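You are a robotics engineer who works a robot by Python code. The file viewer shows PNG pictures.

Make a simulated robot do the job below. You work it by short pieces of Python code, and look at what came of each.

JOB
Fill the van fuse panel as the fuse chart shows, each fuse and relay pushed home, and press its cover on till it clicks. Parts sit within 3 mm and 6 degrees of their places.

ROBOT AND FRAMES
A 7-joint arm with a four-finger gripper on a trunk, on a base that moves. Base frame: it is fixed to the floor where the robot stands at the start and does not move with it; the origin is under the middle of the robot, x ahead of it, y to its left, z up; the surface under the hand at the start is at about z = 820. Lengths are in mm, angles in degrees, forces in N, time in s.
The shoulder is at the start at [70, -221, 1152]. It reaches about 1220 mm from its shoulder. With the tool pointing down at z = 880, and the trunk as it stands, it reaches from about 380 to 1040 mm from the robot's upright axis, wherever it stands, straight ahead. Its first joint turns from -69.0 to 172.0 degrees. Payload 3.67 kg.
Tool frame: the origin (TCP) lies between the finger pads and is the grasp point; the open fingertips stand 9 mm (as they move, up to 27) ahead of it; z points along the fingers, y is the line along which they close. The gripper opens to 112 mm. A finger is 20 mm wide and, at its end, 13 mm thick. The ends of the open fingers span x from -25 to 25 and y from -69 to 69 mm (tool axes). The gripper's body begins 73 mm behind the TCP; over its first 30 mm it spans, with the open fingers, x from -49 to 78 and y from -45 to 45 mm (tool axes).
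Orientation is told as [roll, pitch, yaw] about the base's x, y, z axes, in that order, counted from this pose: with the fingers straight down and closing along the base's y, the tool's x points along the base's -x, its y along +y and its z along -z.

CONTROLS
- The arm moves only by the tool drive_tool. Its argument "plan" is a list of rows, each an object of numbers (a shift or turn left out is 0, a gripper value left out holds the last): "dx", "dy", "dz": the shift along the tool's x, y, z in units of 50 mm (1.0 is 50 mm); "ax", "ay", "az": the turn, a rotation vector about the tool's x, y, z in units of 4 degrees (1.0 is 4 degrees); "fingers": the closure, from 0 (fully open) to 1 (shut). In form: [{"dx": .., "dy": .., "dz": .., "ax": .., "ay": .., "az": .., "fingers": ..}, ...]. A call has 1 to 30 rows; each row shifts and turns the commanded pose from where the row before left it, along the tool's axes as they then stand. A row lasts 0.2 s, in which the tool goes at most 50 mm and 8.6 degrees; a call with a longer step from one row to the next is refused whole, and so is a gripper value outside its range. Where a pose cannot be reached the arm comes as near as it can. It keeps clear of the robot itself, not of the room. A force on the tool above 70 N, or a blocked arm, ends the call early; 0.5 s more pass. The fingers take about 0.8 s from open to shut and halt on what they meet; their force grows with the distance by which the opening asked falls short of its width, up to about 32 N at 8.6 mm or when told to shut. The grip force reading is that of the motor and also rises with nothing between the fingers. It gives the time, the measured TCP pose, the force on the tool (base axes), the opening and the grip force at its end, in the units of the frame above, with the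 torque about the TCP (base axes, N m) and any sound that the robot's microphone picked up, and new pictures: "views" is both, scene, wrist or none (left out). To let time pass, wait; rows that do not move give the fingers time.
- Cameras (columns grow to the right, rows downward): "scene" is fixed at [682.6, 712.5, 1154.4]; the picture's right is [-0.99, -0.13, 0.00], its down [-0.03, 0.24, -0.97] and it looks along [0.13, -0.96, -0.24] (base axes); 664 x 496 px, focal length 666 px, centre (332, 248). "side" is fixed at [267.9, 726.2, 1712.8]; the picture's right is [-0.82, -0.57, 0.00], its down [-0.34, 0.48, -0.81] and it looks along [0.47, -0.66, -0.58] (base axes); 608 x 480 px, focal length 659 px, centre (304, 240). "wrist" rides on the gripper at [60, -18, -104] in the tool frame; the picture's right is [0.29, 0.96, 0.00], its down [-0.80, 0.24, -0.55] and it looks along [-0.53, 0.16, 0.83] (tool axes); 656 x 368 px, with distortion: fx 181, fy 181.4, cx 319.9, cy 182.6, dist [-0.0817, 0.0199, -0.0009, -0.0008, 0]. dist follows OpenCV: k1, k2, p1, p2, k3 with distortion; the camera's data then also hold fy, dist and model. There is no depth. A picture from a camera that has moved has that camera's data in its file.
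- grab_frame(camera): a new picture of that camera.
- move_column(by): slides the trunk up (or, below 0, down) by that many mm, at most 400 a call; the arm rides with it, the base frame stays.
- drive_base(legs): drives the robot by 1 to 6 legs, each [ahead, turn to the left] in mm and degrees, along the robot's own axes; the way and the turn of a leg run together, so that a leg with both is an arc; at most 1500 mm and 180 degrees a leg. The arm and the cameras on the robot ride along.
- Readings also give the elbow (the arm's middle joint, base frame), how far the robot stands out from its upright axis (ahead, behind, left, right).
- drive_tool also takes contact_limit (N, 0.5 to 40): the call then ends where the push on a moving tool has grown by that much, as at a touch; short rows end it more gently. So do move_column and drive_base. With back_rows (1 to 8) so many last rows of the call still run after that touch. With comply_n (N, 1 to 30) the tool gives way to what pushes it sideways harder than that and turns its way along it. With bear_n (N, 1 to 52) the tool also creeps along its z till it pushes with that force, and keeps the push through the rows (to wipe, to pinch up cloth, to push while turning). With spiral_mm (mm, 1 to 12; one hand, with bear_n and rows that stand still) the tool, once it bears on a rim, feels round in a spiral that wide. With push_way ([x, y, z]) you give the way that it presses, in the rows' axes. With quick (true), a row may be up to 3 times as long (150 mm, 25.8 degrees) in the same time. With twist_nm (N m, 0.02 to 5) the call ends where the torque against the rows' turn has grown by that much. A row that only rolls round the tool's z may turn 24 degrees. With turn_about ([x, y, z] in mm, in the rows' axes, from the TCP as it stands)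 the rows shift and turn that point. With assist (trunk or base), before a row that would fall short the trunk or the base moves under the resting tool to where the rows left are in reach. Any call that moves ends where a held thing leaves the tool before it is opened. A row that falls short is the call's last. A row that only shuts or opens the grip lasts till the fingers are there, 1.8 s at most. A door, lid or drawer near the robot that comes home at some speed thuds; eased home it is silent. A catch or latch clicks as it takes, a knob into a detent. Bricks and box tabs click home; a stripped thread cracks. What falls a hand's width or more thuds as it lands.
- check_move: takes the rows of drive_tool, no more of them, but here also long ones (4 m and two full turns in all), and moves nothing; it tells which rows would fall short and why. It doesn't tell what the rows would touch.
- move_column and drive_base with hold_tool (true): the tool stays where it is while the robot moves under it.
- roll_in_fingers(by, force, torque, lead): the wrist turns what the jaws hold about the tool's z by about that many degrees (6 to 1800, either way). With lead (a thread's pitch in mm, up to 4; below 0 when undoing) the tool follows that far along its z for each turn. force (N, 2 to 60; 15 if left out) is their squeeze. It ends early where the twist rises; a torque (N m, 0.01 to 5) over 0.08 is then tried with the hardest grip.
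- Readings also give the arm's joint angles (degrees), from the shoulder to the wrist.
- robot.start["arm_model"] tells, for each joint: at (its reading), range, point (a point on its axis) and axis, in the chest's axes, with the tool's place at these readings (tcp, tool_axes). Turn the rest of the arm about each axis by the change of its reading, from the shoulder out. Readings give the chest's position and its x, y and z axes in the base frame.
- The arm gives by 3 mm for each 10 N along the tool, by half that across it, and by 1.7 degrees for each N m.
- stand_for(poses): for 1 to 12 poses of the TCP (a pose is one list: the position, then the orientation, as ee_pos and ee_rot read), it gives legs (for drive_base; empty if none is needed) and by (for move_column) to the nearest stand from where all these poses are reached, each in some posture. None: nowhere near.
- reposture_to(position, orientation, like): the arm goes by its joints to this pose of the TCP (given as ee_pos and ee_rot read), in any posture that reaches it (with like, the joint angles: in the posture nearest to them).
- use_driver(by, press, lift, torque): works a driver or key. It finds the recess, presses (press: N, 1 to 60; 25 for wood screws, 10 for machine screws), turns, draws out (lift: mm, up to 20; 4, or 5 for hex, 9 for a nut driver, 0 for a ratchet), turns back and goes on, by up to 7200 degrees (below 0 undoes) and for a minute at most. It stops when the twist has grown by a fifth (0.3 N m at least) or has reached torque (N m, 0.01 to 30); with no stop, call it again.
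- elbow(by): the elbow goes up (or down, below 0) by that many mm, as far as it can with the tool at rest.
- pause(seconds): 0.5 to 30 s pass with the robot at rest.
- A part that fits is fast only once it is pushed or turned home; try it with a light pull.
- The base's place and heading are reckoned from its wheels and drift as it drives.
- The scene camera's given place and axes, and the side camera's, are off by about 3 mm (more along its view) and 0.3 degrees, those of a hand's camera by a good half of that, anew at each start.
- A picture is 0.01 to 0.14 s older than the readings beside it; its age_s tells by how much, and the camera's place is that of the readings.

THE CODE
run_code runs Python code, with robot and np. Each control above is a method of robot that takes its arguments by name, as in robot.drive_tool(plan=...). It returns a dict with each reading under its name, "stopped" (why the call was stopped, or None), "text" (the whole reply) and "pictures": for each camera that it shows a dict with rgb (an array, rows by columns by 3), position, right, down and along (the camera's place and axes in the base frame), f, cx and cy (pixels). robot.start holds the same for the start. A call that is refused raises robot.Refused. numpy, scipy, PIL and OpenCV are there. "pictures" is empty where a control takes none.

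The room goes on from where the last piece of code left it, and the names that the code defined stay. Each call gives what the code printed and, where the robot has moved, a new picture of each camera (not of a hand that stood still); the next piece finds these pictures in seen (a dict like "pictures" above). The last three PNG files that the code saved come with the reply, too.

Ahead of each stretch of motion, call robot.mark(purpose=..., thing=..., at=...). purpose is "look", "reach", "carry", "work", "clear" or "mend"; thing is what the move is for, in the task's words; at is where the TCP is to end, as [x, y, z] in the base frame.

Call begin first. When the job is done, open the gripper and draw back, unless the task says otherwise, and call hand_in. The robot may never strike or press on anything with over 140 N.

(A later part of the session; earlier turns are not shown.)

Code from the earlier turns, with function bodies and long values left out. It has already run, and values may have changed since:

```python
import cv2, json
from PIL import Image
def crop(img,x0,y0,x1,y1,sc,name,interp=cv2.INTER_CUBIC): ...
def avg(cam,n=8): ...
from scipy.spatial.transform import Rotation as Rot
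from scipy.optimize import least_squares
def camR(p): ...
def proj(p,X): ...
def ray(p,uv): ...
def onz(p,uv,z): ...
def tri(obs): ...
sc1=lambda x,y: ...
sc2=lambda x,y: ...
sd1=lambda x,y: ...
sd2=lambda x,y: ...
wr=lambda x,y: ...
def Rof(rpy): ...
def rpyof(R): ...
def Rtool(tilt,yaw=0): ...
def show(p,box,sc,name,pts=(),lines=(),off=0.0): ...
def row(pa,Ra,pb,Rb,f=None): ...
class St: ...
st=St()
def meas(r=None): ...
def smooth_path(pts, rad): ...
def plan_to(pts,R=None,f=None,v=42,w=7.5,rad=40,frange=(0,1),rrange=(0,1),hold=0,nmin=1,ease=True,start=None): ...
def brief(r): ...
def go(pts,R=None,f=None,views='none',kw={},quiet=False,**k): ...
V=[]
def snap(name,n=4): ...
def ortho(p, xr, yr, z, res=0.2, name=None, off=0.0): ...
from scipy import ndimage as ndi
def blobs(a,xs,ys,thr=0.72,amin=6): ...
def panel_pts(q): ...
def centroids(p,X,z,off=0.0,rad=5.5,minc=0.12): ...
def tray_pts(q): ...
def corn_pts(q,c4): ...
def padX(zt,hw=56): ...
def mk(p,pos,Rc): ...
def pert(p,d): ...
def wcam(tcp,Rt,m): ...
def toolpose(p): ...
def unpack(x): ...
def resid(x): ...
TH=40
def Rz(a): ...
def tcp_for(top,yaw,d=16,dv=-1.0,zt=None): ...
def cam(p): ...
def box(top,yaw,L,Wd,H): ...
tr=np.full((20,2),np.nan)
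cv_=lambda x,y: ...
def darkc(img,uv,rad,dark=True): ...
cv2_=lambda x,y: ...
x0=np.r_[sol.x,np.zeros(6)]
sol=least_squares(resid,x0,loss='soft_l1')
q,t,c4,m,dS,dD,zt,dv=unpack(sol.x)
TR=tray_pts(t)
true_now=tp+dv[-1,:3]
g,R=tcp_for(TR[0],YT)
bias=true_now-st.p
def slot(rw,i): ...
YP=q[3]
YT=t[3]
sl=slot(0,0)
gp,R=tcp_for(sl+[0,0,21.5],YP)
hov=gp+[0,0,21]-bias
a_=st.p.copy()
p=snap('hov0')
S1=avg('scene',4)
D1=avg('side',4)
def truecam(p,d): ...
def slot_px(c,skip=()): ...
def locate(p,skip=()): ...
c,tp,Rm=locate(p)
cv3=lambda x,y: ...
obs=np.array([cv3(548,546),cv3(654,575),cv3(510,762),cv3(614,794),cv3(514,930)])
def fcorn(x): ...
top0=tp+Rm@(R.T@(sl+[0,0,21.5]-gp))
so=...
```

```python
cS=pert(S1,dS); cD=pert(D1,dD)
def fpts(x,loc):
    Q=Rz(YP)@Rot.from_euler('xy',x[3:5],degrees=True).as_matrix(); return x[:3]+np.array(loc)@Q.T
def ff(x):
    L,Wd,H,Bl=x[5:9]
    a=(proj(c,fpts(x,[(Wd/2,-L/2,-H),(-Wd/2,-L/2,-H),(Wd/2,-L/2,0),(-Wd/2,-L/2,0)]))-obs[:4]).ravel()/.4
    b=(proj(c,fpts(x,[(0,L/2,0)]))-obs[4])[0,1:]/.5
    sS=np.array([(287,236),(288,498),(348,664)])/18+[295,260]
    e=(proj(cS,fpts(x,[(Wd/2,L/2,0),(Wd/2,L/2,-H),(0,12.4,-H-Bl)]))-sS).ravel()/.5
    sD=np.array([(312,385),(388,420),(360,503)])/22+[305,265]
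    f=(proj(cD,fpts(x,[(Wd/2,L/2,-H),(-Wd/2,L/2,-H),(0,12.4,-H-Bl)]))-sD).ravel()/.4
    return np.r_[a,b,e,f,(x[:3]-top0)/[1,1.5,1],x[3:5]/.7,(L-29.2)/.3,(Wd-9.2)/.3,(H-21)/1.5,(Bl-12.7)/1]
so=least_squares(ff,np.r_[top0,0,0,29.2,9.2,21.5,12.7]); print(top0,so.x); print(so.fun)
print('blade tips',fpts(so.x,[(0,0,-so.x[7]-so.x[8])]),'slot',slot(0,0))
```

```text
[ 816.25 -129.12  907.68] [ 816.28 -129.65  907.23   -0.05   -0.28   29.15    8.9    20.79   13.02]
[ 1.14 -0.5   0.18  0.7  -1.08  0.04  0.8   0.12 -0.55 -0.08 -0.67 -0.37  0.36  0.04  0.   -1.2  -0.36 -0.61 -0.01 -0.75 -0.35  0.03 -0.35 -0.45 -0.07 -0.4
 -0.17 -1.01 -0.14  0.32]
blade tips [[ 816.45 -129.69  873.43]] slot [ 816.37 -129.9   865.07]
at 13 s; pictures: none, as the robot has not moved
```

```python
fuse_in_tool=Rm.T@(so.x[:3]-tp); print(fuse_in_tool)
hov_cmd=st.p.copy(); hov_meas=meas()[0]
robot.mark(purpose='work',thing='push yellow 20 A fuse home in HORN',at=[float(v) for v in st.p+[0,0,-21.4]])
r=go([st.p+[-0.1,-0.2,-20]],v=3,ease=False,kw=dict(contact_limit=6))
print(r['text']); print(meas()[0]-hov_meas)
p=snap('ins0'); crop(p['rgb'],260,60,420,190,8,'a.png')
S1=avg('scene',4); crop(S1['rgb'],285,255,345,315,14,'b.png')
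```

```text
[14.64 -0.04 14.39]
t 15.2 pos [ 815.8 -128.3  913. ] err [ 0.5  -0.1   5.44] roterr [-0.01 -0.23 -0.05] F [0.5, 0.8, 0.0] T [0.06, 0.06, -0.02] w 9.2 gf 32.0 stop stopped in row 7: the force on the tool changed by as much as was asked; the commanded pose now lies on the row's line, as far along as the tool got {"joints allow a turn about the tool's z of": [310.0, -110.0], 'stopped in row 7': "the force on the tool changed by as much as was asked; the commanded pose now lies on the row's line, as far along as the tool got"}
time: 15.2
ee_pos: [815.8, -128.3, 913.0]
ee_rot: [-0.3, -40.0, 88.6]
wrist_force: [0.5, 0.8, 0.0]
torque: [0.06, 0.06, -0.02]
grip_width: 9.2
gripper_force: 32.0
joint angles: [120.5, 32.0, 32.6, 92.2, -6.2, -39.2, -90.7]
elbow: [472.3, -480.8, 1355.5]
joints allow a turn about the tool's z of: [310.0, -110.0]
trunk travel left (down, up): [-600.0, 240.0]
robot x, y, heading: [0.7, -2.0, -0.3]
stands out: [869.0, 280.0, 300.0, 578.0]
chest position: [-0.2, -1.4, 1151.0]
chest axes: [[1.0, 0.0001, -0.0002], [-0.0001, 1.0, 0.0003], [0.0002, -0.0003, 1.0]]
stopped in row 7: the force on the tool changed by as much as was asked; the commanded pose now lies on the row's line, as far along as the tool got
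[  1.   -0.5 -14.1]
at 15 s; pictures: scene, wrist, side, a.png, b.png
```

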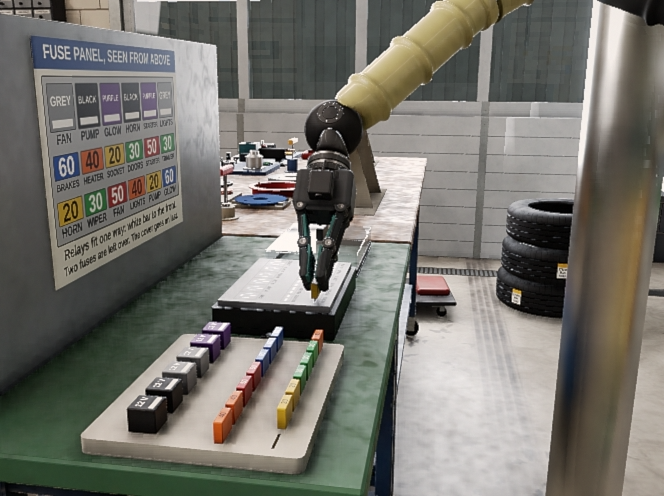

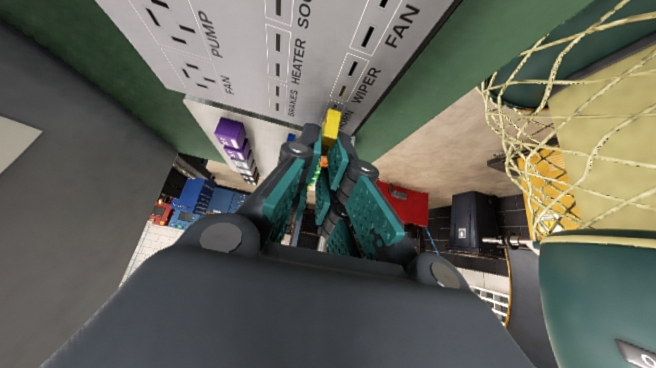

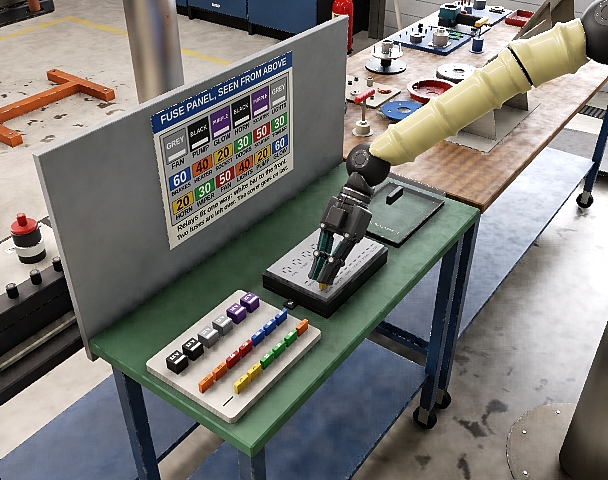

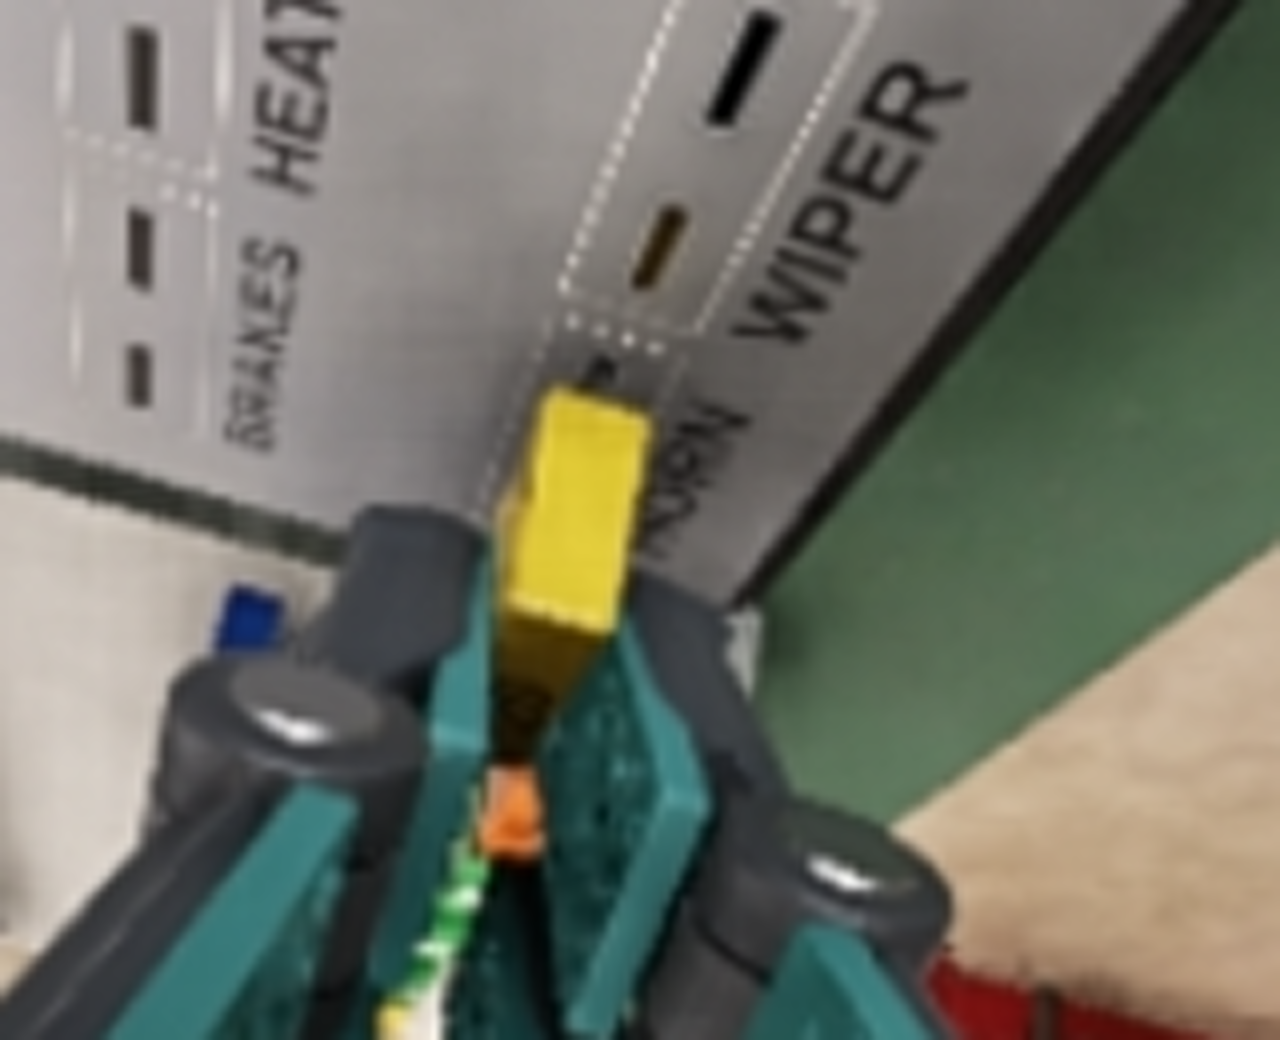

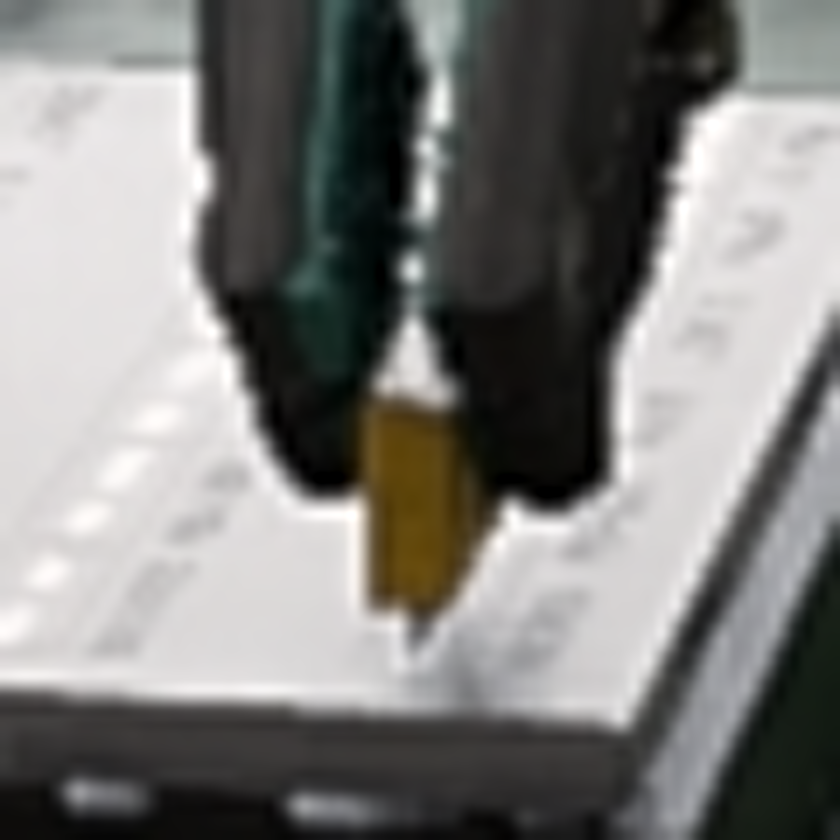

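```python
c,tp,Rm=locate(p); ft=tp+Rm@fuse_in_tool; print('fuse top',ft,'gap',ft[2]-20.8-q[2])
st.p=hov_cmd+np.array([-0.07,-0.14,-14.1])
r=go([st.p+[0,0.8,-10]],v=2.5,ease=False,hold=2)
print(meas()[0]-hov_meas)
p=snap('ins1'); c,tp,Rm=locate(p); ft=tp+Rm@fuse_in_tool; print('fuse top',ft,'gap',ft[2]-20.8-q[2])
crop(p['rgb'],260,60,420,190,8,'a.png')
S1=avg('scene',4); crop(S1['rgb'],285,255,345,315,14,'b.png')
```

```text
slots 13 d [ 0.47 -0.66  0.1  -0.03  0.06  0.  ] rms px 0.09
fuse top [ 816.46 -130.38  892.15] gap 6.2800497140146945
t 16.6 pos [ 816.7 -128.3  907.9] err [ 1.37 -0.96  4.44] roterr [-0.11 -0.3  -0.02] F [-0.4, -1.7, 10.1] T [-0.09, 0.04, -0.01] w 9.2 gf 32.1 stop None {'mean force': [-1.09, -1.16, 10.38], "joints allow a turn about the tool's z of": [310.0, -110.0], 'heard': 'snap'}
[  1.9  -0.5 -19.2]
slots 14 d [-0.24  0.31  0.11 -0.03  0.06  0.02] rms px 0.09
fuse top [ 816.42 -130.26  886.54] gap 0.669788804643531
at 17 s; pictures: scene, wrist, side, a.png, b.png
```

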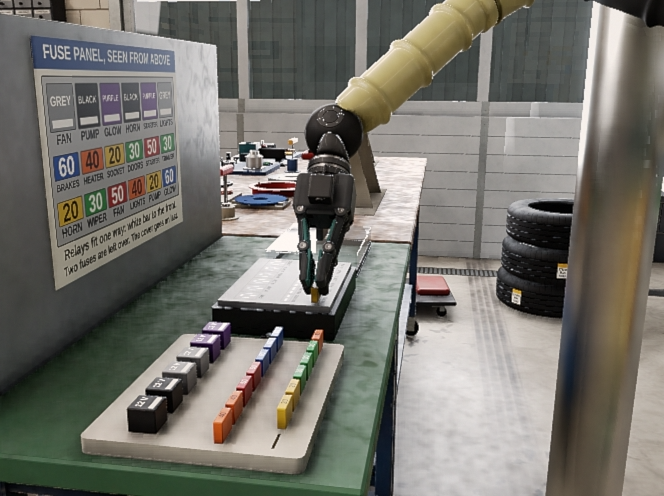

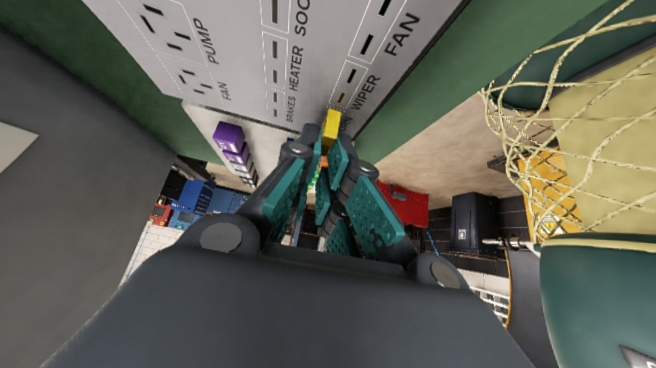

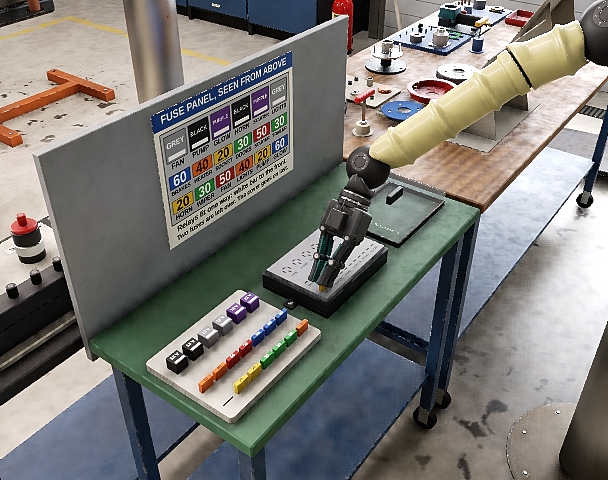

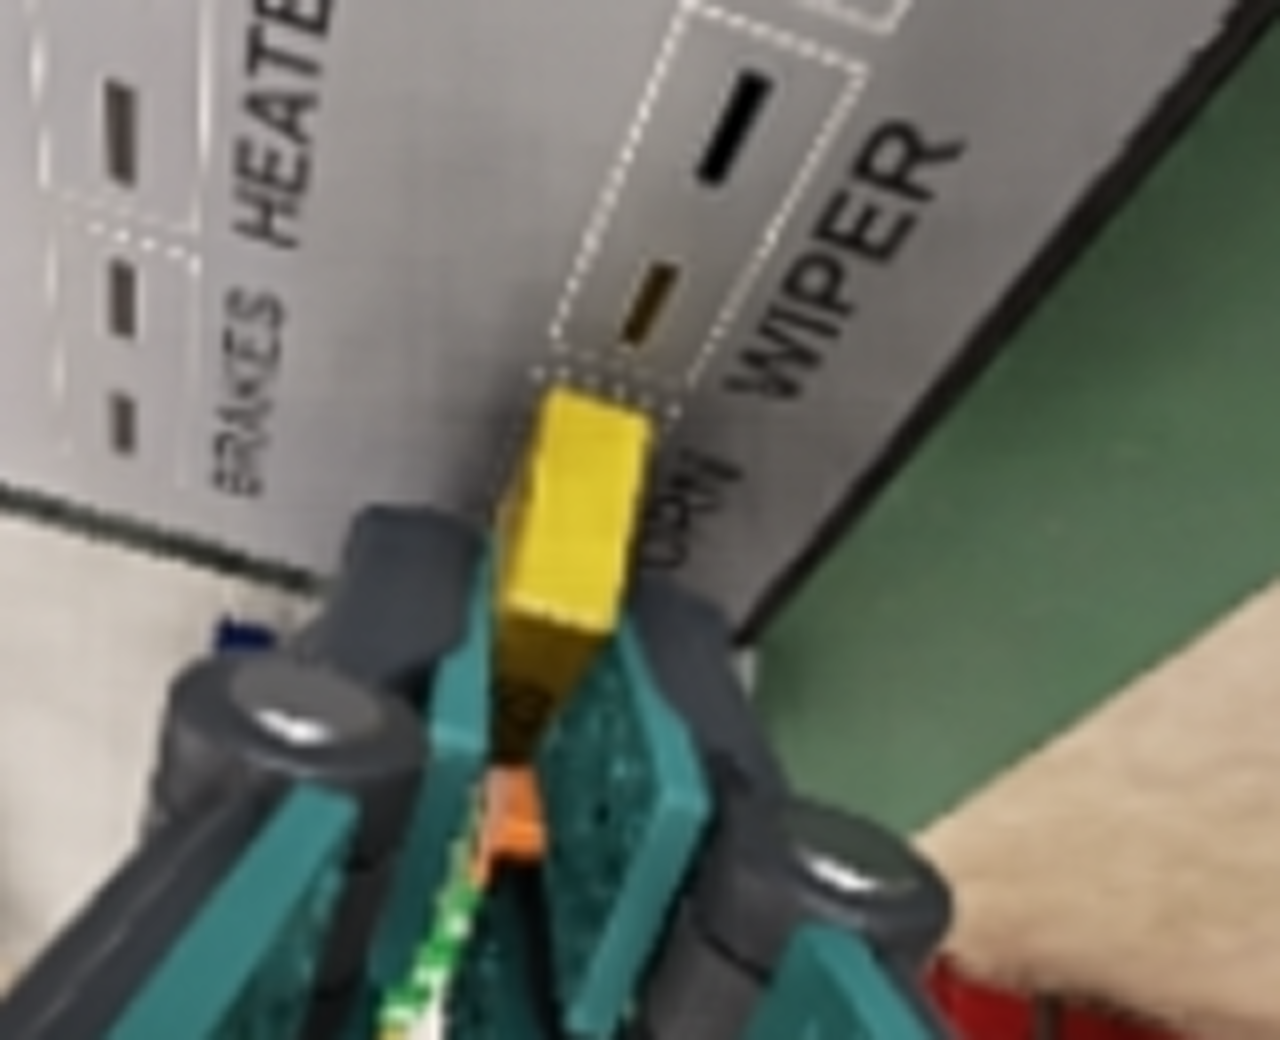

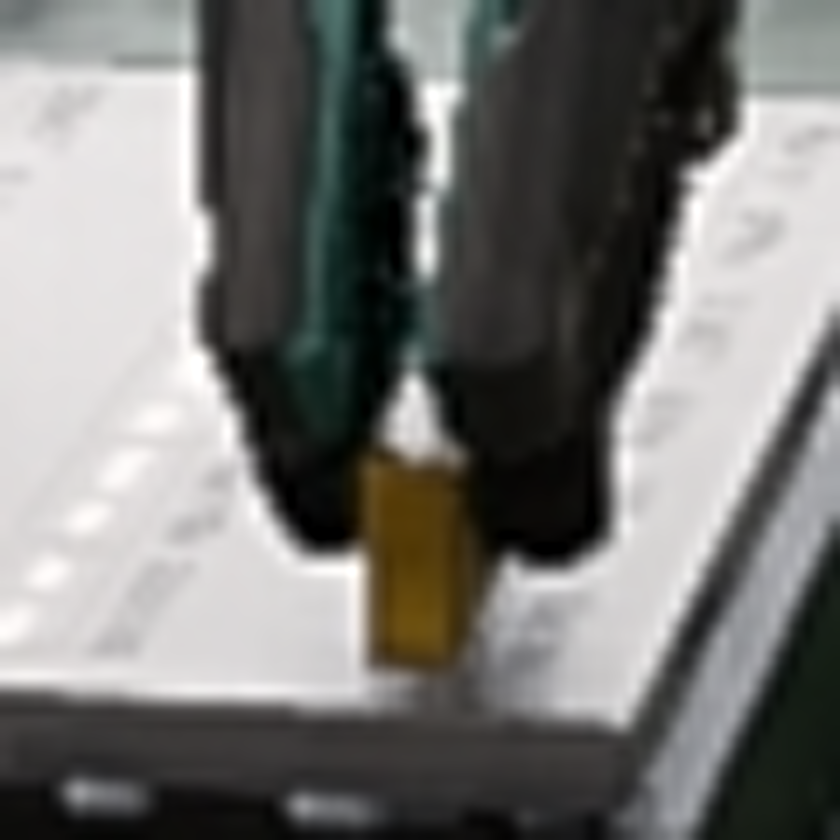

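```python
m0=meas()[0]
r=go([st.p+[0,-0.7,3.6]],v=4,ease=False,hold=2)
print(meas()[0]-m0)
p=snap('pull0'); c,tp,Rm=locate(p); ft=tp+Rm@fuse_in_tool; print('fuse top',ft,'gap',ft[2]-20.8-q[2])
```

```text
t 17.3 pos [ 816.8 -128.3  907.9] err [ 1.47 -0.26  0.84] roterr [-0.1  -0.15  0.21] F [-0.3, -0.6, 1.0] T [0.01, 0.05, -0.04] w 9.2 gf 31.8 stop None {'mean force': [-0.54, -0.73, 2.75], "joints allow a turn about the tool's z of": [310.0, -110.0]}
[0.1 0.  0. ]
slots 14 d [-0.26  0.25  0.23 -0.04  0.05 -0.06] rms px 0.08
fuse top [ 816.46 -130.32  886.62] gap 0.7500250625056424
at 17 s; pictures: scene, wrist, side
```

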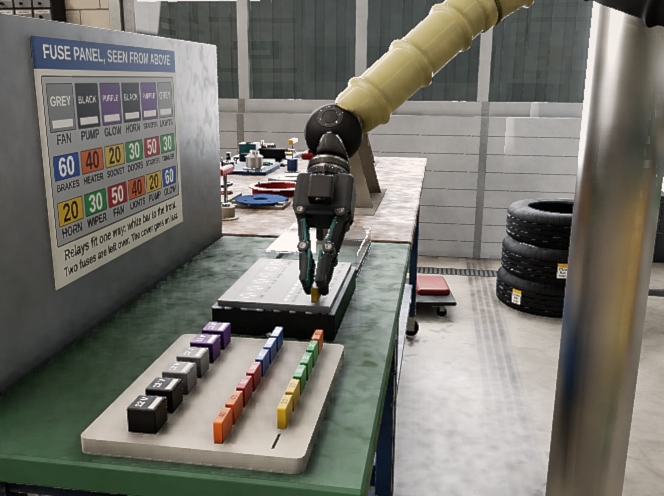

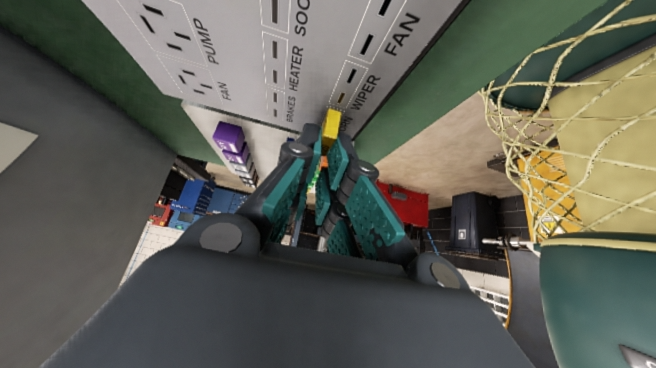

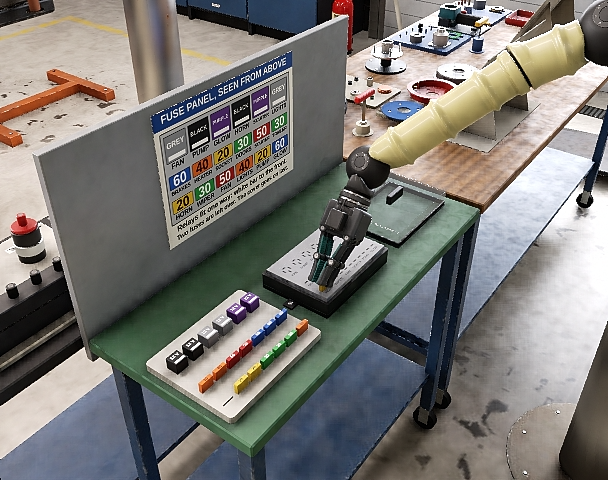

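```python
r=go([st.p+[0,0,1.7]],v=4,ease=False,hold=2)
print(meas()[0]-m0)
p=snap('pull0b'); c,tp,Rm=locate(p); ft=tp+Rm@fuse_in_tool; print('fuse top',ft,'gap',ft[2]-20.8-q[2]); print(tp-st.p)
```

```text
t 18.0 pos [ 816.8 -128.3  907.9] err [ 1.47 -0.26 -0.86] roterr [-0.2  -0.07  0.08] F [-0.6, -1.6, -4.1] T [-0.06, 0.04, -0.01] w 9.2 gf 32.0 stop None {'mean force': [-0.42, -1.69, -3.84], "joints allow a turn about the tool's z of": [310.0, -110.0]}
[0.1 0.  0. ]
slots 14 d [-0.23  0.3   0.2  -0.03  0.04  0.  ] rms px 0.08
fuse top [ 816.49 -130.26  886.6 ] gap 0.7263844217854967
[ 1.16 -0.15 -1.73]
at 18 s; pictures: scene, wrist, side
```

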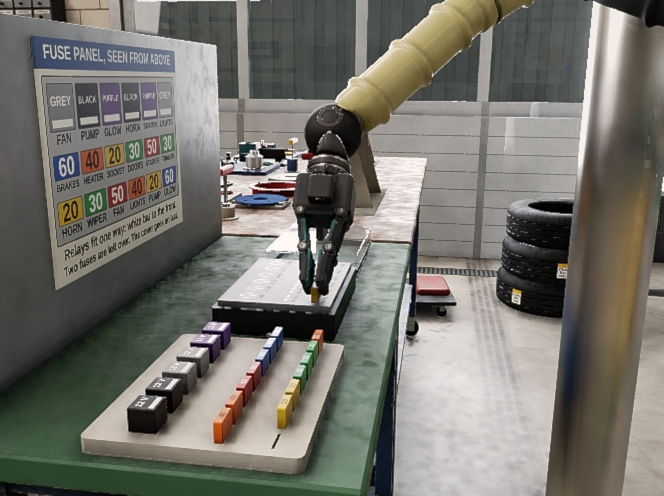

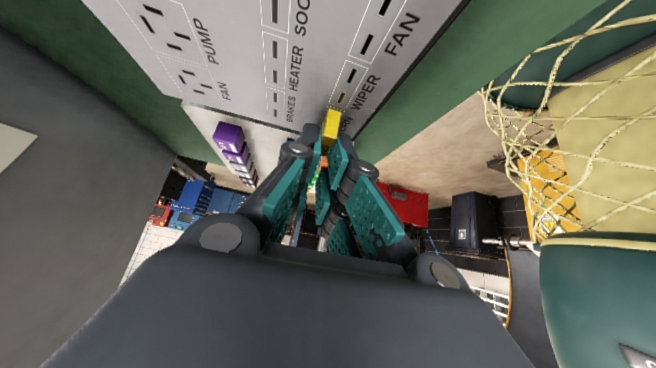

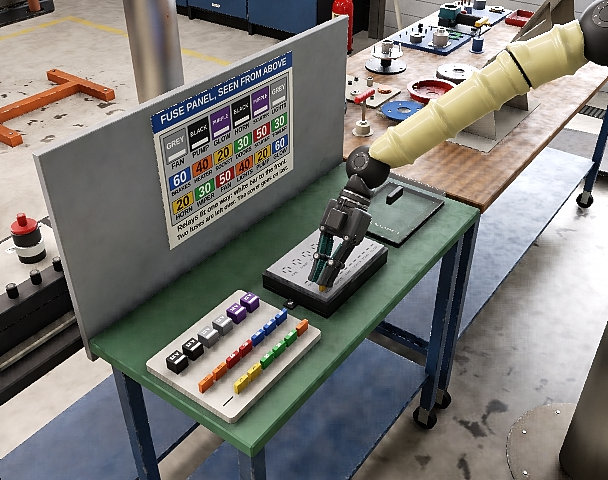

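```python
FUSE=dict(L=29.2,W=9.0,H=21.5,B=13.0,d=16,f=0.8,zt=26.0)
def edges(part):
    L,Wd,H=part['L'],part['W'],part['H']
    return {'bot':((Wd*.33,-L/2,-H),(-Wd*.33,-L/2,-H)),'top':((Wd*.3,-L/2,0),(-Wd*.3,-L/2,0)),
            'far':((Wd*.38,L/2,0),(Wd*.0,L/2,0)),'right':((-Wd/2,-L/2,-H*.9),(-Wd/2,-L/2,-H*.25))}
def ppts(x,loc,yaw):
    return x[:3]+np.array(loc)@(Rz(yaw)@Rot.from_euler('x',x[3],degrees=True).as_matrix()).T
def edge_meas(c,x,part,yaw,srch=3.5):
    img=c['rgb'].astype(np.float32); out={}
    for k,(a,b) in edges(part).items():
        loc=np.linspace(a,b,15); uv=proj(c,ppts(x,loc,yaw)); dd=uv[-1]-uv[0]; n=np.array([-dd[1],dd[0]])/np.linalg.norm(dd)
        ts=np.arange(-srch-1,srch+1.01,0.1); G=uv[None]+ts[:,None,None]*n
        pr=np.stack([ndi.map_coordinates(img[...,ch],[G[...,1],G[...,0]],order=1).mean(1) for ch in range(3)],1)
        gr=np.linalg.norm(ndi.gaussian_filter1d(pr,5,axis=0,order=1),axis=1)*10
        wgt=np.exp(-0.5*(ts/2.5)**2)*(abs(ts)<=srch); i=np.argmax(gr*wgt)
        mm=abs(ts-ts[i])<=1.2; w_=np.clip(gr-0.5*gr[i],0,None)*mm; t0=(w_*ts).sum()/w_.sum()
        out[k]=(loc[7],uv[7]+t0*n,n,gr[i],t0)
    return out
def inhand(c,top0,part,yaw,sig=(0.5,1.2,0.7,0.6),name=None):
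    x=np.r_[top0,0.]; x0=x.copy(); eb=part.get('eb',{})
    for it in range(2):
        E=edge_meas(c,x,part,yaw)
        def f(x):
            return np.r_[[((proj(c,ppts(x,[l],yaw))[0]-u)@n+eb.get(k,0))/({'bot':.25,'top':.4,'far':.5,'right':.4}[k]*(1 if g>12 else 4)) for k,(l,u,n,g,t0) in E.items()],(x-x0)/sig]
        so=least_squares(f,x,loss='soft_l1'); x=so.x
    print('in hand: shift',x-x0,'res',so.fun[:4],'grad',np.array([e[3] for e in E.values()]))
    if name:
        L,Wd,H=part['L'],part['W'],part['H']
        ln=[ppts(x,[(Wd/2,-L/2,0),(-Wd/2,-L/2,0),(-Wd/2,-L/2,-H),(Wd/2,-L/2,-H),(Wd/2,-L/2,0),(Wd/2,L/2,0),(-Wd/2,L/2,0)],yaw)]
        return x,show(c,(270,50,400,180),5,None,panel_pts(q)[~np.isnan(V[-1].get('slots',np.zeros((48,2)))[:,0])],ln,off=0.5)
    return x,None
top_seat=slot(0,0)+[0,0,21.5]
E=edge_meas(c,np.r_[top_seat,0],FUSE,YP); print({k:(round(e[4],2),round(e[3])) for k,e in E.items()})
FUSE['eb']={k:e[4] for k,e in E.items()}
FUSE['it']=Rm.T@(top_seat-tp); print(FUSE['it'], R.T@(sl+[0,0,21.5]-gp))
for nm in ['hov0','ins0','ins1']:
    pp=[v for v in V if v['name']==nm][0]; cc,tp_,Rm_=truecam(pp,pp['d']); inhand(cc,tp_+Rm_@FUSE['it'],FUSE,YP)
bias=np.array([1.0,-0.2,-0.1])
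def F3(v): return [float(round(a,1)) for a in v]
def release(part,thing):
    robot.mark(purpose='clear',thing=thing,at=F3(st.p+[0,0,38]))
    go([st.p],f=part['f'],quiet=True)
def fetch(k,part,thing):
    g,R=tcp_for(TR[k] if k<14 else RT[k-14],YT,part['d'],zt=part['zt']); g=g-bias
    robot.mark(purpose='reach',thing=thing,at=F3(g))
    r=go([st.p+[0,0,38],g+[0,0,52],g],R,f=part['f'],rad=18,frange=(0.2,1),rrange=(0.15,0.85))
    assert r['stopped'] is None and np.linalg.norm(r['wrist_force'])<4
    r=go([st.p],f=1.0)
    assert abs(r['grip_width']-part['W'])<2.5 and np.linalg.norm(r['wrist_force'])<9
    return snap('grip%d'%k,2)
def carry(rw,i,part,thing,clear=5):
    top=slot(rw,i)+[0,0,part['H']]; R=Rtool(TH,YP); gp=top-R@part['it']
    robot.mark(purpose='carry',thing=thing,at=F3(gp))
    hov=gp+[0,0,part['B']+clear]-bias; a_=st.p.copy(); zc=gp[2]+part['B']+(25 if part is FUSE else 29)+9
    r=go([np.r_[a_[:2],zc],np.r_[hov[:2],zc],hov],R,rad=20,hold=0)
    assert r['stopped'] is None and abs(r['grip_width']-part['W'])<2.5
    return aim(rw,i,part)
def aim(rw,i,part):
    p=snap('hov%d%d'%(rw,i)); c,tp,Rm=locate(p)
    x,im=inhand(c,tp+Rm@part['it'],part,YP,name=True)
    tip=ppts(x,[(0,0,-part['H']-part['B']*0.8)],YP)[0]; sl=slot(rw,i)
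    corr=np.r_[sl[:2]-tip[:2],0]; drop=x[2]-part['H']-sl[2]
    print('bias',tp-st.p,'corr',corr,'drop',round(drop,2))
    st.it=Rm.T@(x[:3]-tp); st.corr=corr; st.drop=drop; st.im=im; st.bias_seen=tp-st.p
    return im
release(FUSE,'yellow 20 A fuse in HORN')
p=fetch(3,FUSE,'green 30 A fuse'); crop(p['rgb'],240,70,420,220,5,'a.png')
im=carry(0,1,FUSE,'green 30 A fuse to WIPER'); Image.fromarray(im).save('b.png')
```

```text
{'bot': (np.float64(0.96), 69), 'top': (np.float64(0.3), 93), 'far': (np.float64(-1.81), 29), 'right': (np.float64(0.65), 95)}
[14.39  0.09 14.64] [13.95 -0.   14.39]
in hand: shift [ 0.05 -0.22  0.03 -0.04] res [ 0.17 -0.17 -0.14 -0.06] grad [ 59.91 102.92  31.28  60.18]
in hand: shift [ 0.05 -0.15  0.04  0.03] res [ 0.11 -0.04 -0.22 -0.05] grad [81.12 99.97 31.43 91.61]
in hand: shift [ 0.01 -0.05  0.03  0.04] res [ 0.03  0.04 -0.15 -0.01] grad [ 71.97  94.69  29.24 101.96]
t 22.2 pos [800.1  81.8 880.1] err [ 0.52 -1.28  1.56] roterr [-0.1  -0.07  0.14] F [-0.2, 0.8, 0.3] T [0.02, 0.02, -0.01] w 21.9 gf 0.1 stop None {"joints allow a turn about the tool's z of": [300.0, -130.0]}
t 22.7 pos [800.3  82.4 879.2] err [ 0.72 -0.68  0.66] roterr [-0.1  -0.15  0.07] F [0.0, -0.3, 0.5] T [-0.03, 0.0, 0.01] w 9.2 gf 31.7 stop None {'mean force': [-0.05, 0.17, -0.17], "joints allow a turn about the tool's z of": [300.0, -130.0]}
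t 25.3 pos [ 815.6 -163.1  926.9] err [ 1.01 -0.99  1.76] roterr [-0.1  -0.07  0.18] F [0.7, 0.0, -0.7] T [-0.03, -0.03, 0.0] w 9.2 gf 32.1 stop None {"joints allow a turn about the tool's z of": [310.0, -110.0]}
slots 19 d [-0.37 -0.33  0.06 -0.04  0.18 -0.07] rms px 0.09
in hand: shift [ 0.26 -1.46 -0.12  0.27] res [ 0.33  0.23 -1.87 -0.26] grad [31.96 87.85 30.8  44.23]
bias [ 0.99 -1.27  0.3 ] corr [-0.23  2.43  0.  ] drop 18.28
at 25 s; pictures: scene, wrist, side, a.png, b.png
```

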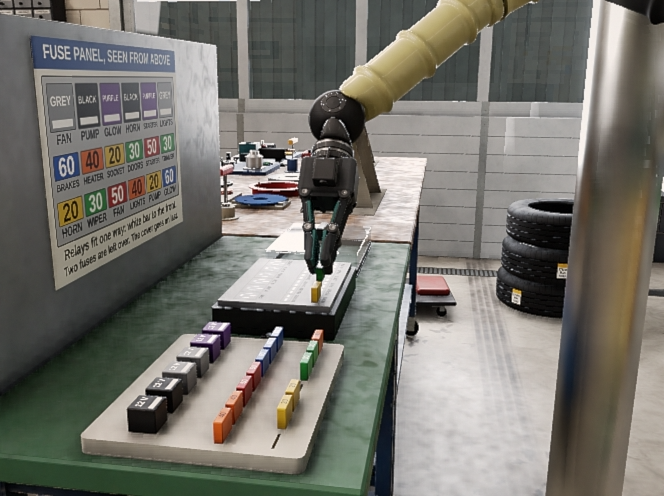

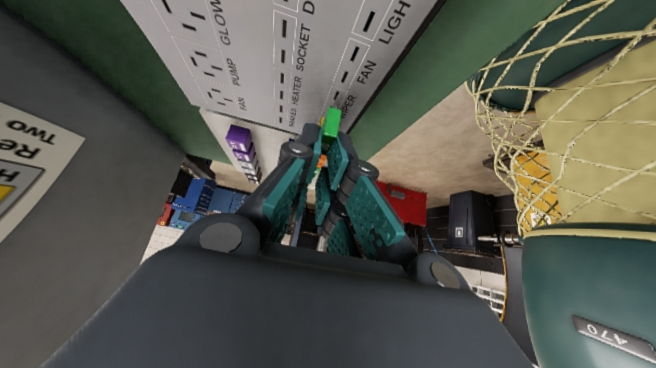

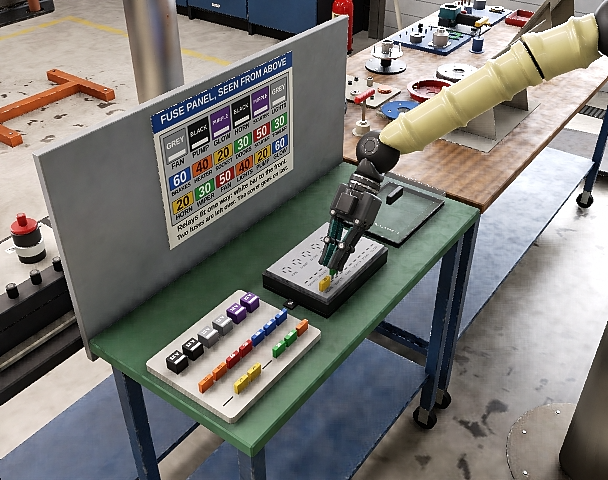

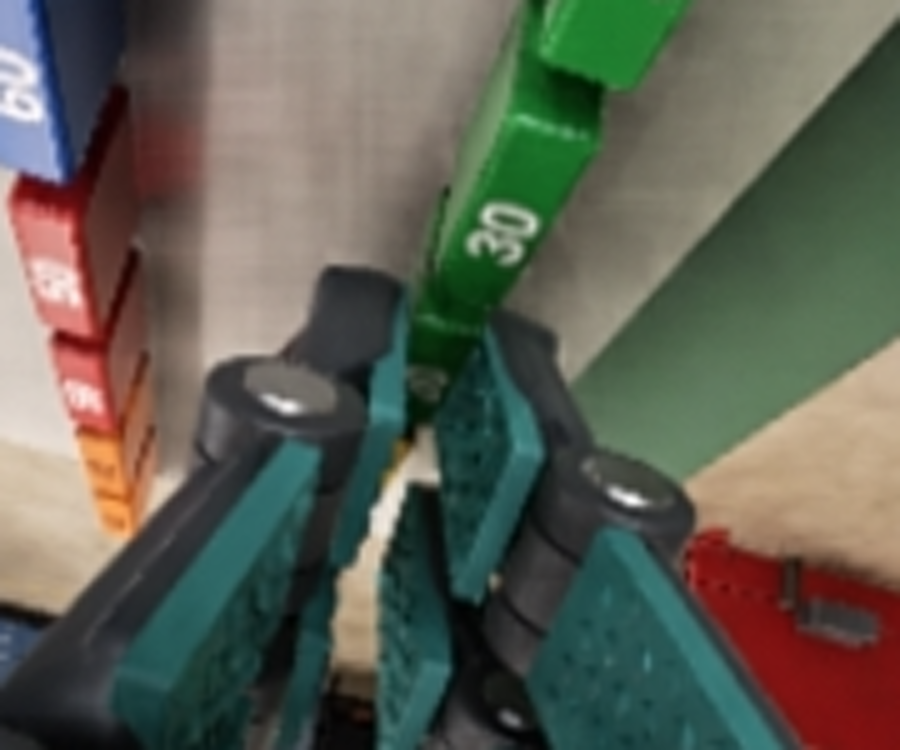

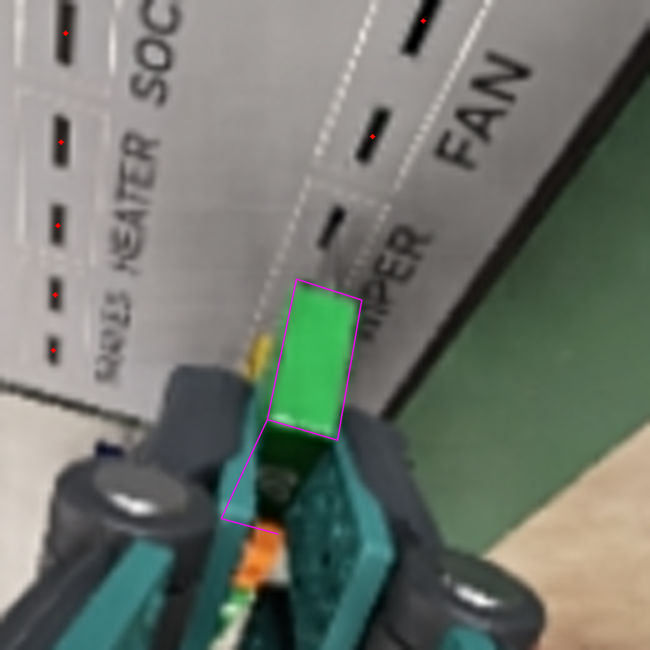

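```python
def edges(part):
    L,Wd,H=part['L'],part['W'],part['H']
    return {'bot':((Wd*.33,-L/2,-H),(-Wd*.33,-L/2,-H)),'top':((Wd*.3,-L/2,0),(-Wd*.3,-L/2,0)),
            'far':((-Wd*.15,L/2,0),(-Wd*.42,L/2,0)),'right':((-Wd/2,-L/2,-H*.9),(-Wd/2,-L/2,-H*.25))}
byname=lambda n:[v for v in V if v['name']==n][-1]
Es=[]
for nm in ['hov0','ins0','ins1','pull0b']:
    pp=byname(nm); cc,tp_,Rm_=truecam(pp,pp['d']); E=edge_meas(cc,np.r_[tp_+Rm_@FUSE['it'],0],FUSE,YP); Es.append([e[4] for e in E.values()]); print(nm,np.array(Es[-1]),np.array([e[3] for e in E.values()]))
FUSE['eb']=dict(zip(E.keys(),np.mean(Es[1:],0)))
pp=byname('hov01'); cc,tp_,Rm_=truecam(pp,pp['d']); E=edge_meas(cc,np.r_[tp_+Rm_@FUSE['it'],0],FUSE,YP); print(np.array([e[4] for e in E.values()]))
x,_=inhand(cc,tp_+Rm_@FUSE['it'],FUSE,YP,sig=(0.5,1.2,1.2,0.4))
for nm in ['grip0','grip3']:
    pp=byname(nm); print(nm,pp['tcp'],toolpose(pp)[0])
a=np.hstack([cv2.resize(byname(n)['rgb'][95:175,300:355],None,fx=11,fy=11,interpolation=cv2.INTER_CUBIC) for n in ['hov0','hov01']]); Image.fromarray(a).save('a.png')
S1=avg('scene',4); crop(S1['rgb'],285,255,345,315,14,'b.png')
```

```text
hov0 [ 0.73  0.23 -1.36  0.68] [ 60.25 103.23  51.78  60.51]
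ins0 [ 0.82  0.22 -1.04  0.69] [ 81.27 100.08  91.86  91.61]
ins1 [ 0.94  0.27 -1.07  0.65] [ 72.02  94.4   85.14 101.99]
pull0b [ 0.96  0.3  -1.05  0.65] [69.4  93.15 89.81 94.86]
[-0.72 -1.38 -2.21  0.73]
in hand: shift [ 0.15 -0.72 -0.72 -0.  ] res [ 0.2  -0.06 -0.13 -0.15] grad [32.01 87.85 84.04 43.83]
grip0 [803.6 186.7 877.5] [803.48 186.4  877.  ]
grip3 [800.3  82.4 879.2] [801.16  82.19 878.99]
at 25 s; pictures: a.png, b.png
```

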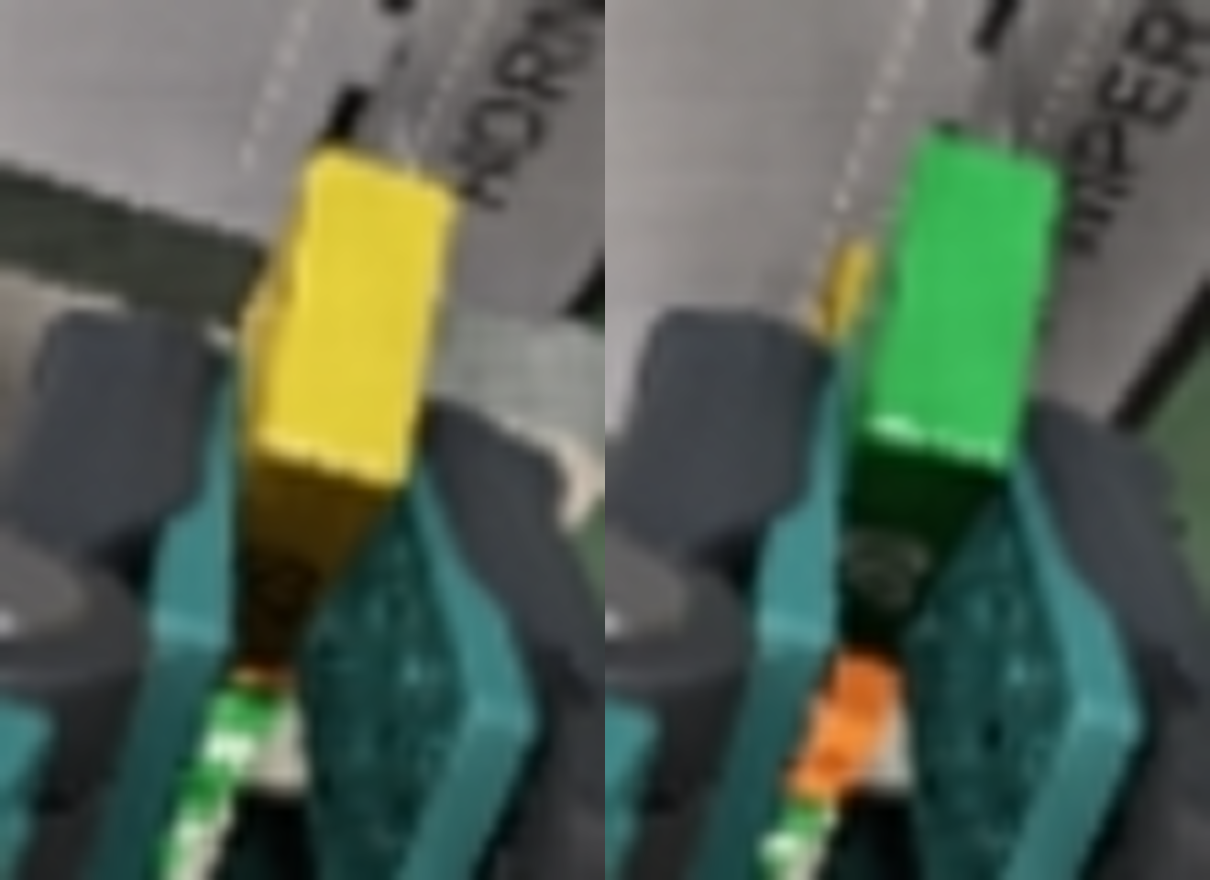

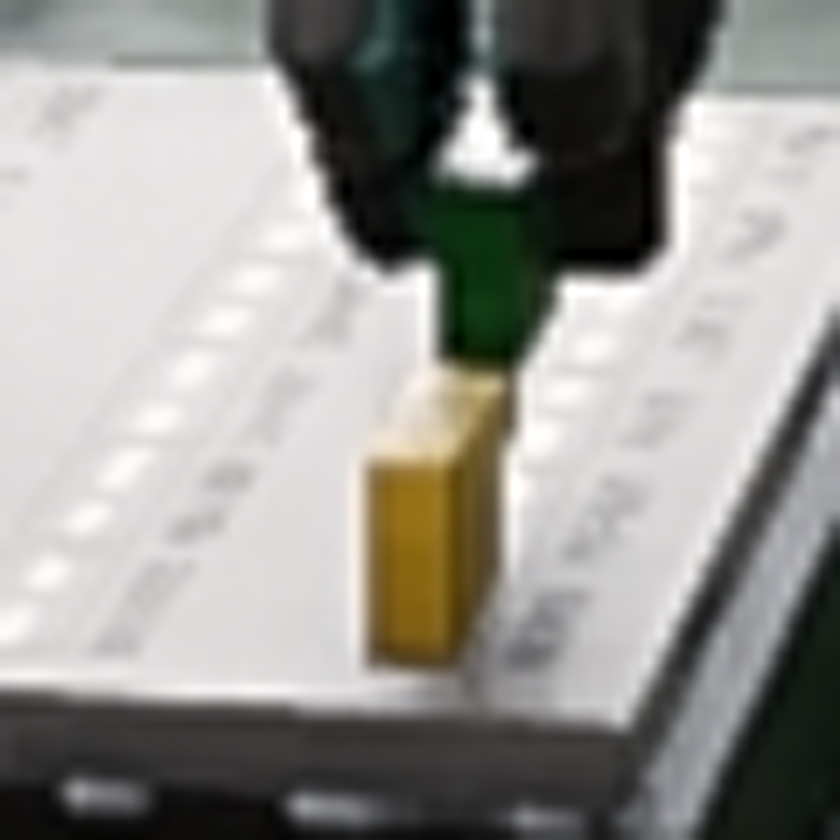

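```python
FUSE['zg']=877.3
def aim(rw,i,part,p=None):
    p=p or snap('hov%d%d'%(rw,i)); c,tp,Rm=locate(p)
    dz=-0.6*(st.zg-part['zg'])
    x,im=inhand(c,tp+Rm@part['it']+[0,0,dz],part,YP,sig=(0.5,1.2,0.8,0.4),name=True)
    tip=ppts(x,[(0,0,-part['H']-part['B']*0.8)],YP)[0]; sl=slot(rw,i)
    corr=np.r_[sl[:2]-tip[:2],0]; drop=x[2]-part['H']-sl[2]
    print('dz prior',round(dz,2),'bias',tp-st.p,'corr',corr,'drop',round(drop,2))
    st.it=Rm.T@(x[:3]-tp); st.corr=corr; st.drop=drop; st.im=im; st.bias_seen=tp-st.p
    return im
def rows_through(pts):
    rows=[]; pp=st.p
    for z in pts: rows.append(row(pp,st.R,z,st.R)); pp=np.array(z,float)
    return rows,pp
def run(pts,hold=0,**kw):
    rows,pp=rows_through(pts); rows+=[dict(dx=0.)]*hold
    r=robot.drive_tool(plan=rows,views='none',**kw); st.p=pp; st.last=r
    st.log.append((pp.copy(),st.R.copy(),{k:v for k,v in r.items() if k!='pictures'})); brief(r); return r
def brief(r):
    p,R=meas(r)
    print('  t',r['time'],'pos',p,'err',p-st.p,'F',r.get('mean force',r['wrist_force']),'T',r['torque'],'w',r['grip_width'],'stop',r['stopped'],'heard',r.get('heard'))
def seat_check(rw,i,part,name):
    p=snap(name,2); c,tp,Rm=locate(p)
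    x,im=inhand(c,tp+Rm@st.it,part,YP,sig=(0.5,.6,.6,0.4),name=True)
    e=x[:3]-slot(rw,i)-[0,0,part['H']]; print('  off its seat by',e); st.im2=im; return e
def insert(rw,i,part,thing,over=5.0,lim=24):
    assert np.linalg.norm(st.corr)<4
    a=st.p+st.corr; seat=a-[0,0,st.drop]; gap=st.drop-part['B']
    robot.mark(purpose='work',thing=thing,at=F3(seat))
    pts=[a-[0,0,max(gap-2.5,0.5)]]; z0=pts[0][2]; zs=np.linspace(z0,seat[2]-over,int(np.ceil((z0-seat[2]+over)/3.6))+1)[1:]
    for z in zs: pts.append([a[0],a[1]+0.08*max(0,seat[2]+2-z),z])
    r=run(pts,hold=2,contact_limit=lim)
    st.seat=seat
    assert r['stopped'] is None, 'stopped'
    st.heard=r.get('heard'); st.Fp=r['mean force'][2]
    assert st.heard and 'snap' in st.heard, 'no snap'
    return pull(rw,i,part)
def pull(rw,i,part):
    z0=meas()[0][2]; up=0.37*(st.Fp+3.5)
    r=run([np.r_[st.seat[:2],st.p[2]+up*0.6],np.r_[st.seat[:2],st.p[2]+up]],hold=3)
    e=seat_check(rw,i,part,'seat%d%d'%(rw,i))
    assert r['mean force'][2]<-1.5 and abs(e[2])<0.9, 'not held'
    return e
st.zg=toolpose(byname('grip3'))[0][2]
aim(0,1,FUSE,byname('hov01'))
insert(0,1,FUSE,'push green 30 A fuse home in WIPER'); Image.fromarray(st.im2).save('a.png')
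```

```text
slots 19 d [-0.37 -0.33  0.06 -0.04  0.18 -0.07] rms px 0.09
in hand: shift [ 0.1  -0.44  0.07 -0.01] res [ 0.3  -0.22 -0.34 -0.11] grad [31.92 87.86 84.41 43.86]
dz prior -1.01 bias [ 0.99 -1.27  0.3 ] corr [-0.06  1.56  0.  ] drop 17.46
  t 27.3 pos [ 814.8 -161.2  907.4] err [ 0.28 -1.21  4.72] F [-1.57, -0.92, 10.92] T [-0.14, 0.1, -0.01] w 9.2 stop None heard snap
  t 28.4 pos [ 814.9 -161.2  907.4] err [ 0.38 -0.65 -0.61] F [-0.83, 1.25, 0.94] T [0.03, 0.02, -0.07] w 9.2 stop None heard None
slots 20 d [-0.17 -0.61  1.11 -0.04  0.11 -0.08] rms px 0.1
in hand: shift [ 0.04 -0.44  0.11 -0.07] res [ 1.5  -0.98 -1.37 -0.05] grad [21.04 80.15 20.35 42.77]
  off its seat by [ 0.17 -0.4  -0.05]
Traceback (most recent call last):
  File "code22", line 47, in <module>
    insert(0,1,FUSE,'push green 30 A fuse home in WIPER'); Image.fromarray(st.im2).save('a.png')
    ~~~~~~^^^^^^^^^^^^^^^^^^^^^^^^^^^^^^^^^^^^^^^^^^^^^^^
  File "code22", line 38, in insert
    return pull(rw,i,part)
  File "code22", line 43, in pull
    assert r['mean force'][2]<-1.5 and abs(e[2])<0.9, 'not held'
           ^^^^^^^^^^^^^^^^^^^^^^^^^^^^^^^^^^^^^^^^^
AssertionError: not held
at 28 s; pictures: scene, wrist, side
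```

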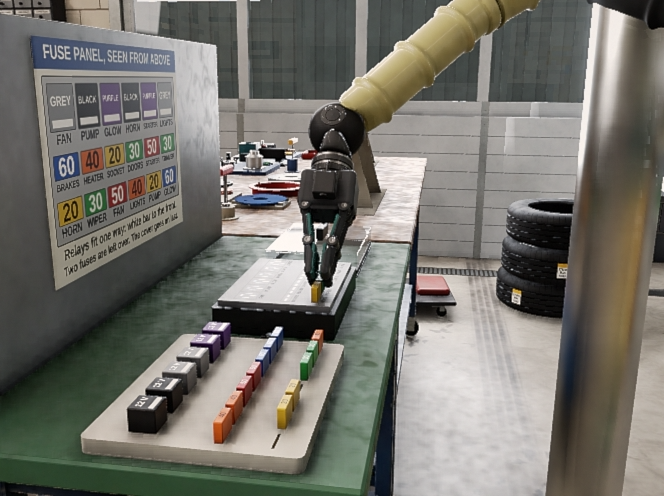

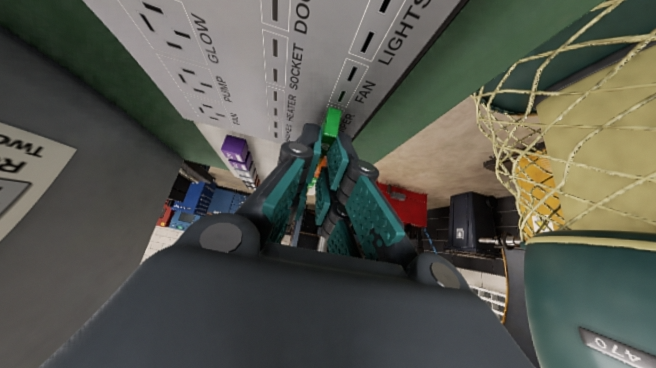

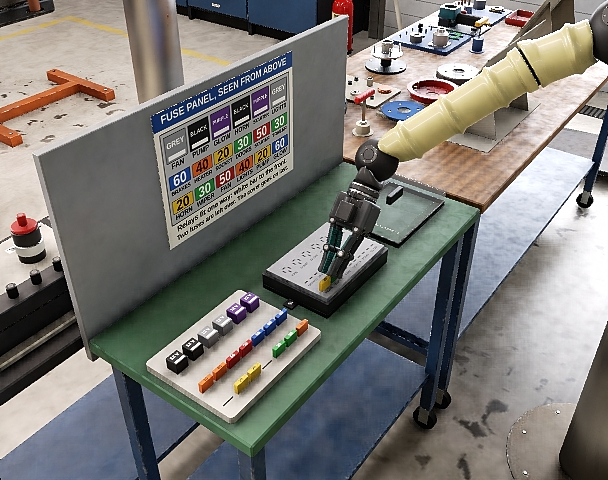

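```python
print([l[2]['wrist_force'] for l in st.log[-2:]])
r=run([st.p+[0,0,1.6]],hold=2); print(r['wrist_force'])
e=seat_check(0,1,FUSE,'seat01')
```

```text
[[-2.0, -2.3, 11.1], [-1.4, 1.5, 0.9]]
  t 29.1 pos [ 815.  -161.2  907.4] err [ 0.48 -0.65 -2.21] F [-0.64, -0.69, -4.51] T [-0.02, 0.03, -0.04] w 9.2 stop None heard None
[-1.0, -1.8, -4.9]
slots 20 d [-0.18 -0.57  1.14 -0.01  0.09 -0.12] rms px 0.09
in hand: shift [-0.02 -0.01  0.18  0.06] res [ 0.11  0.09 -0.67  0.02] grad [22.9  80.57 18.86 41.45]
  off its seat by [0.13 0.05 0.02]
at 29 s; pictures: scene, wrist, side
```

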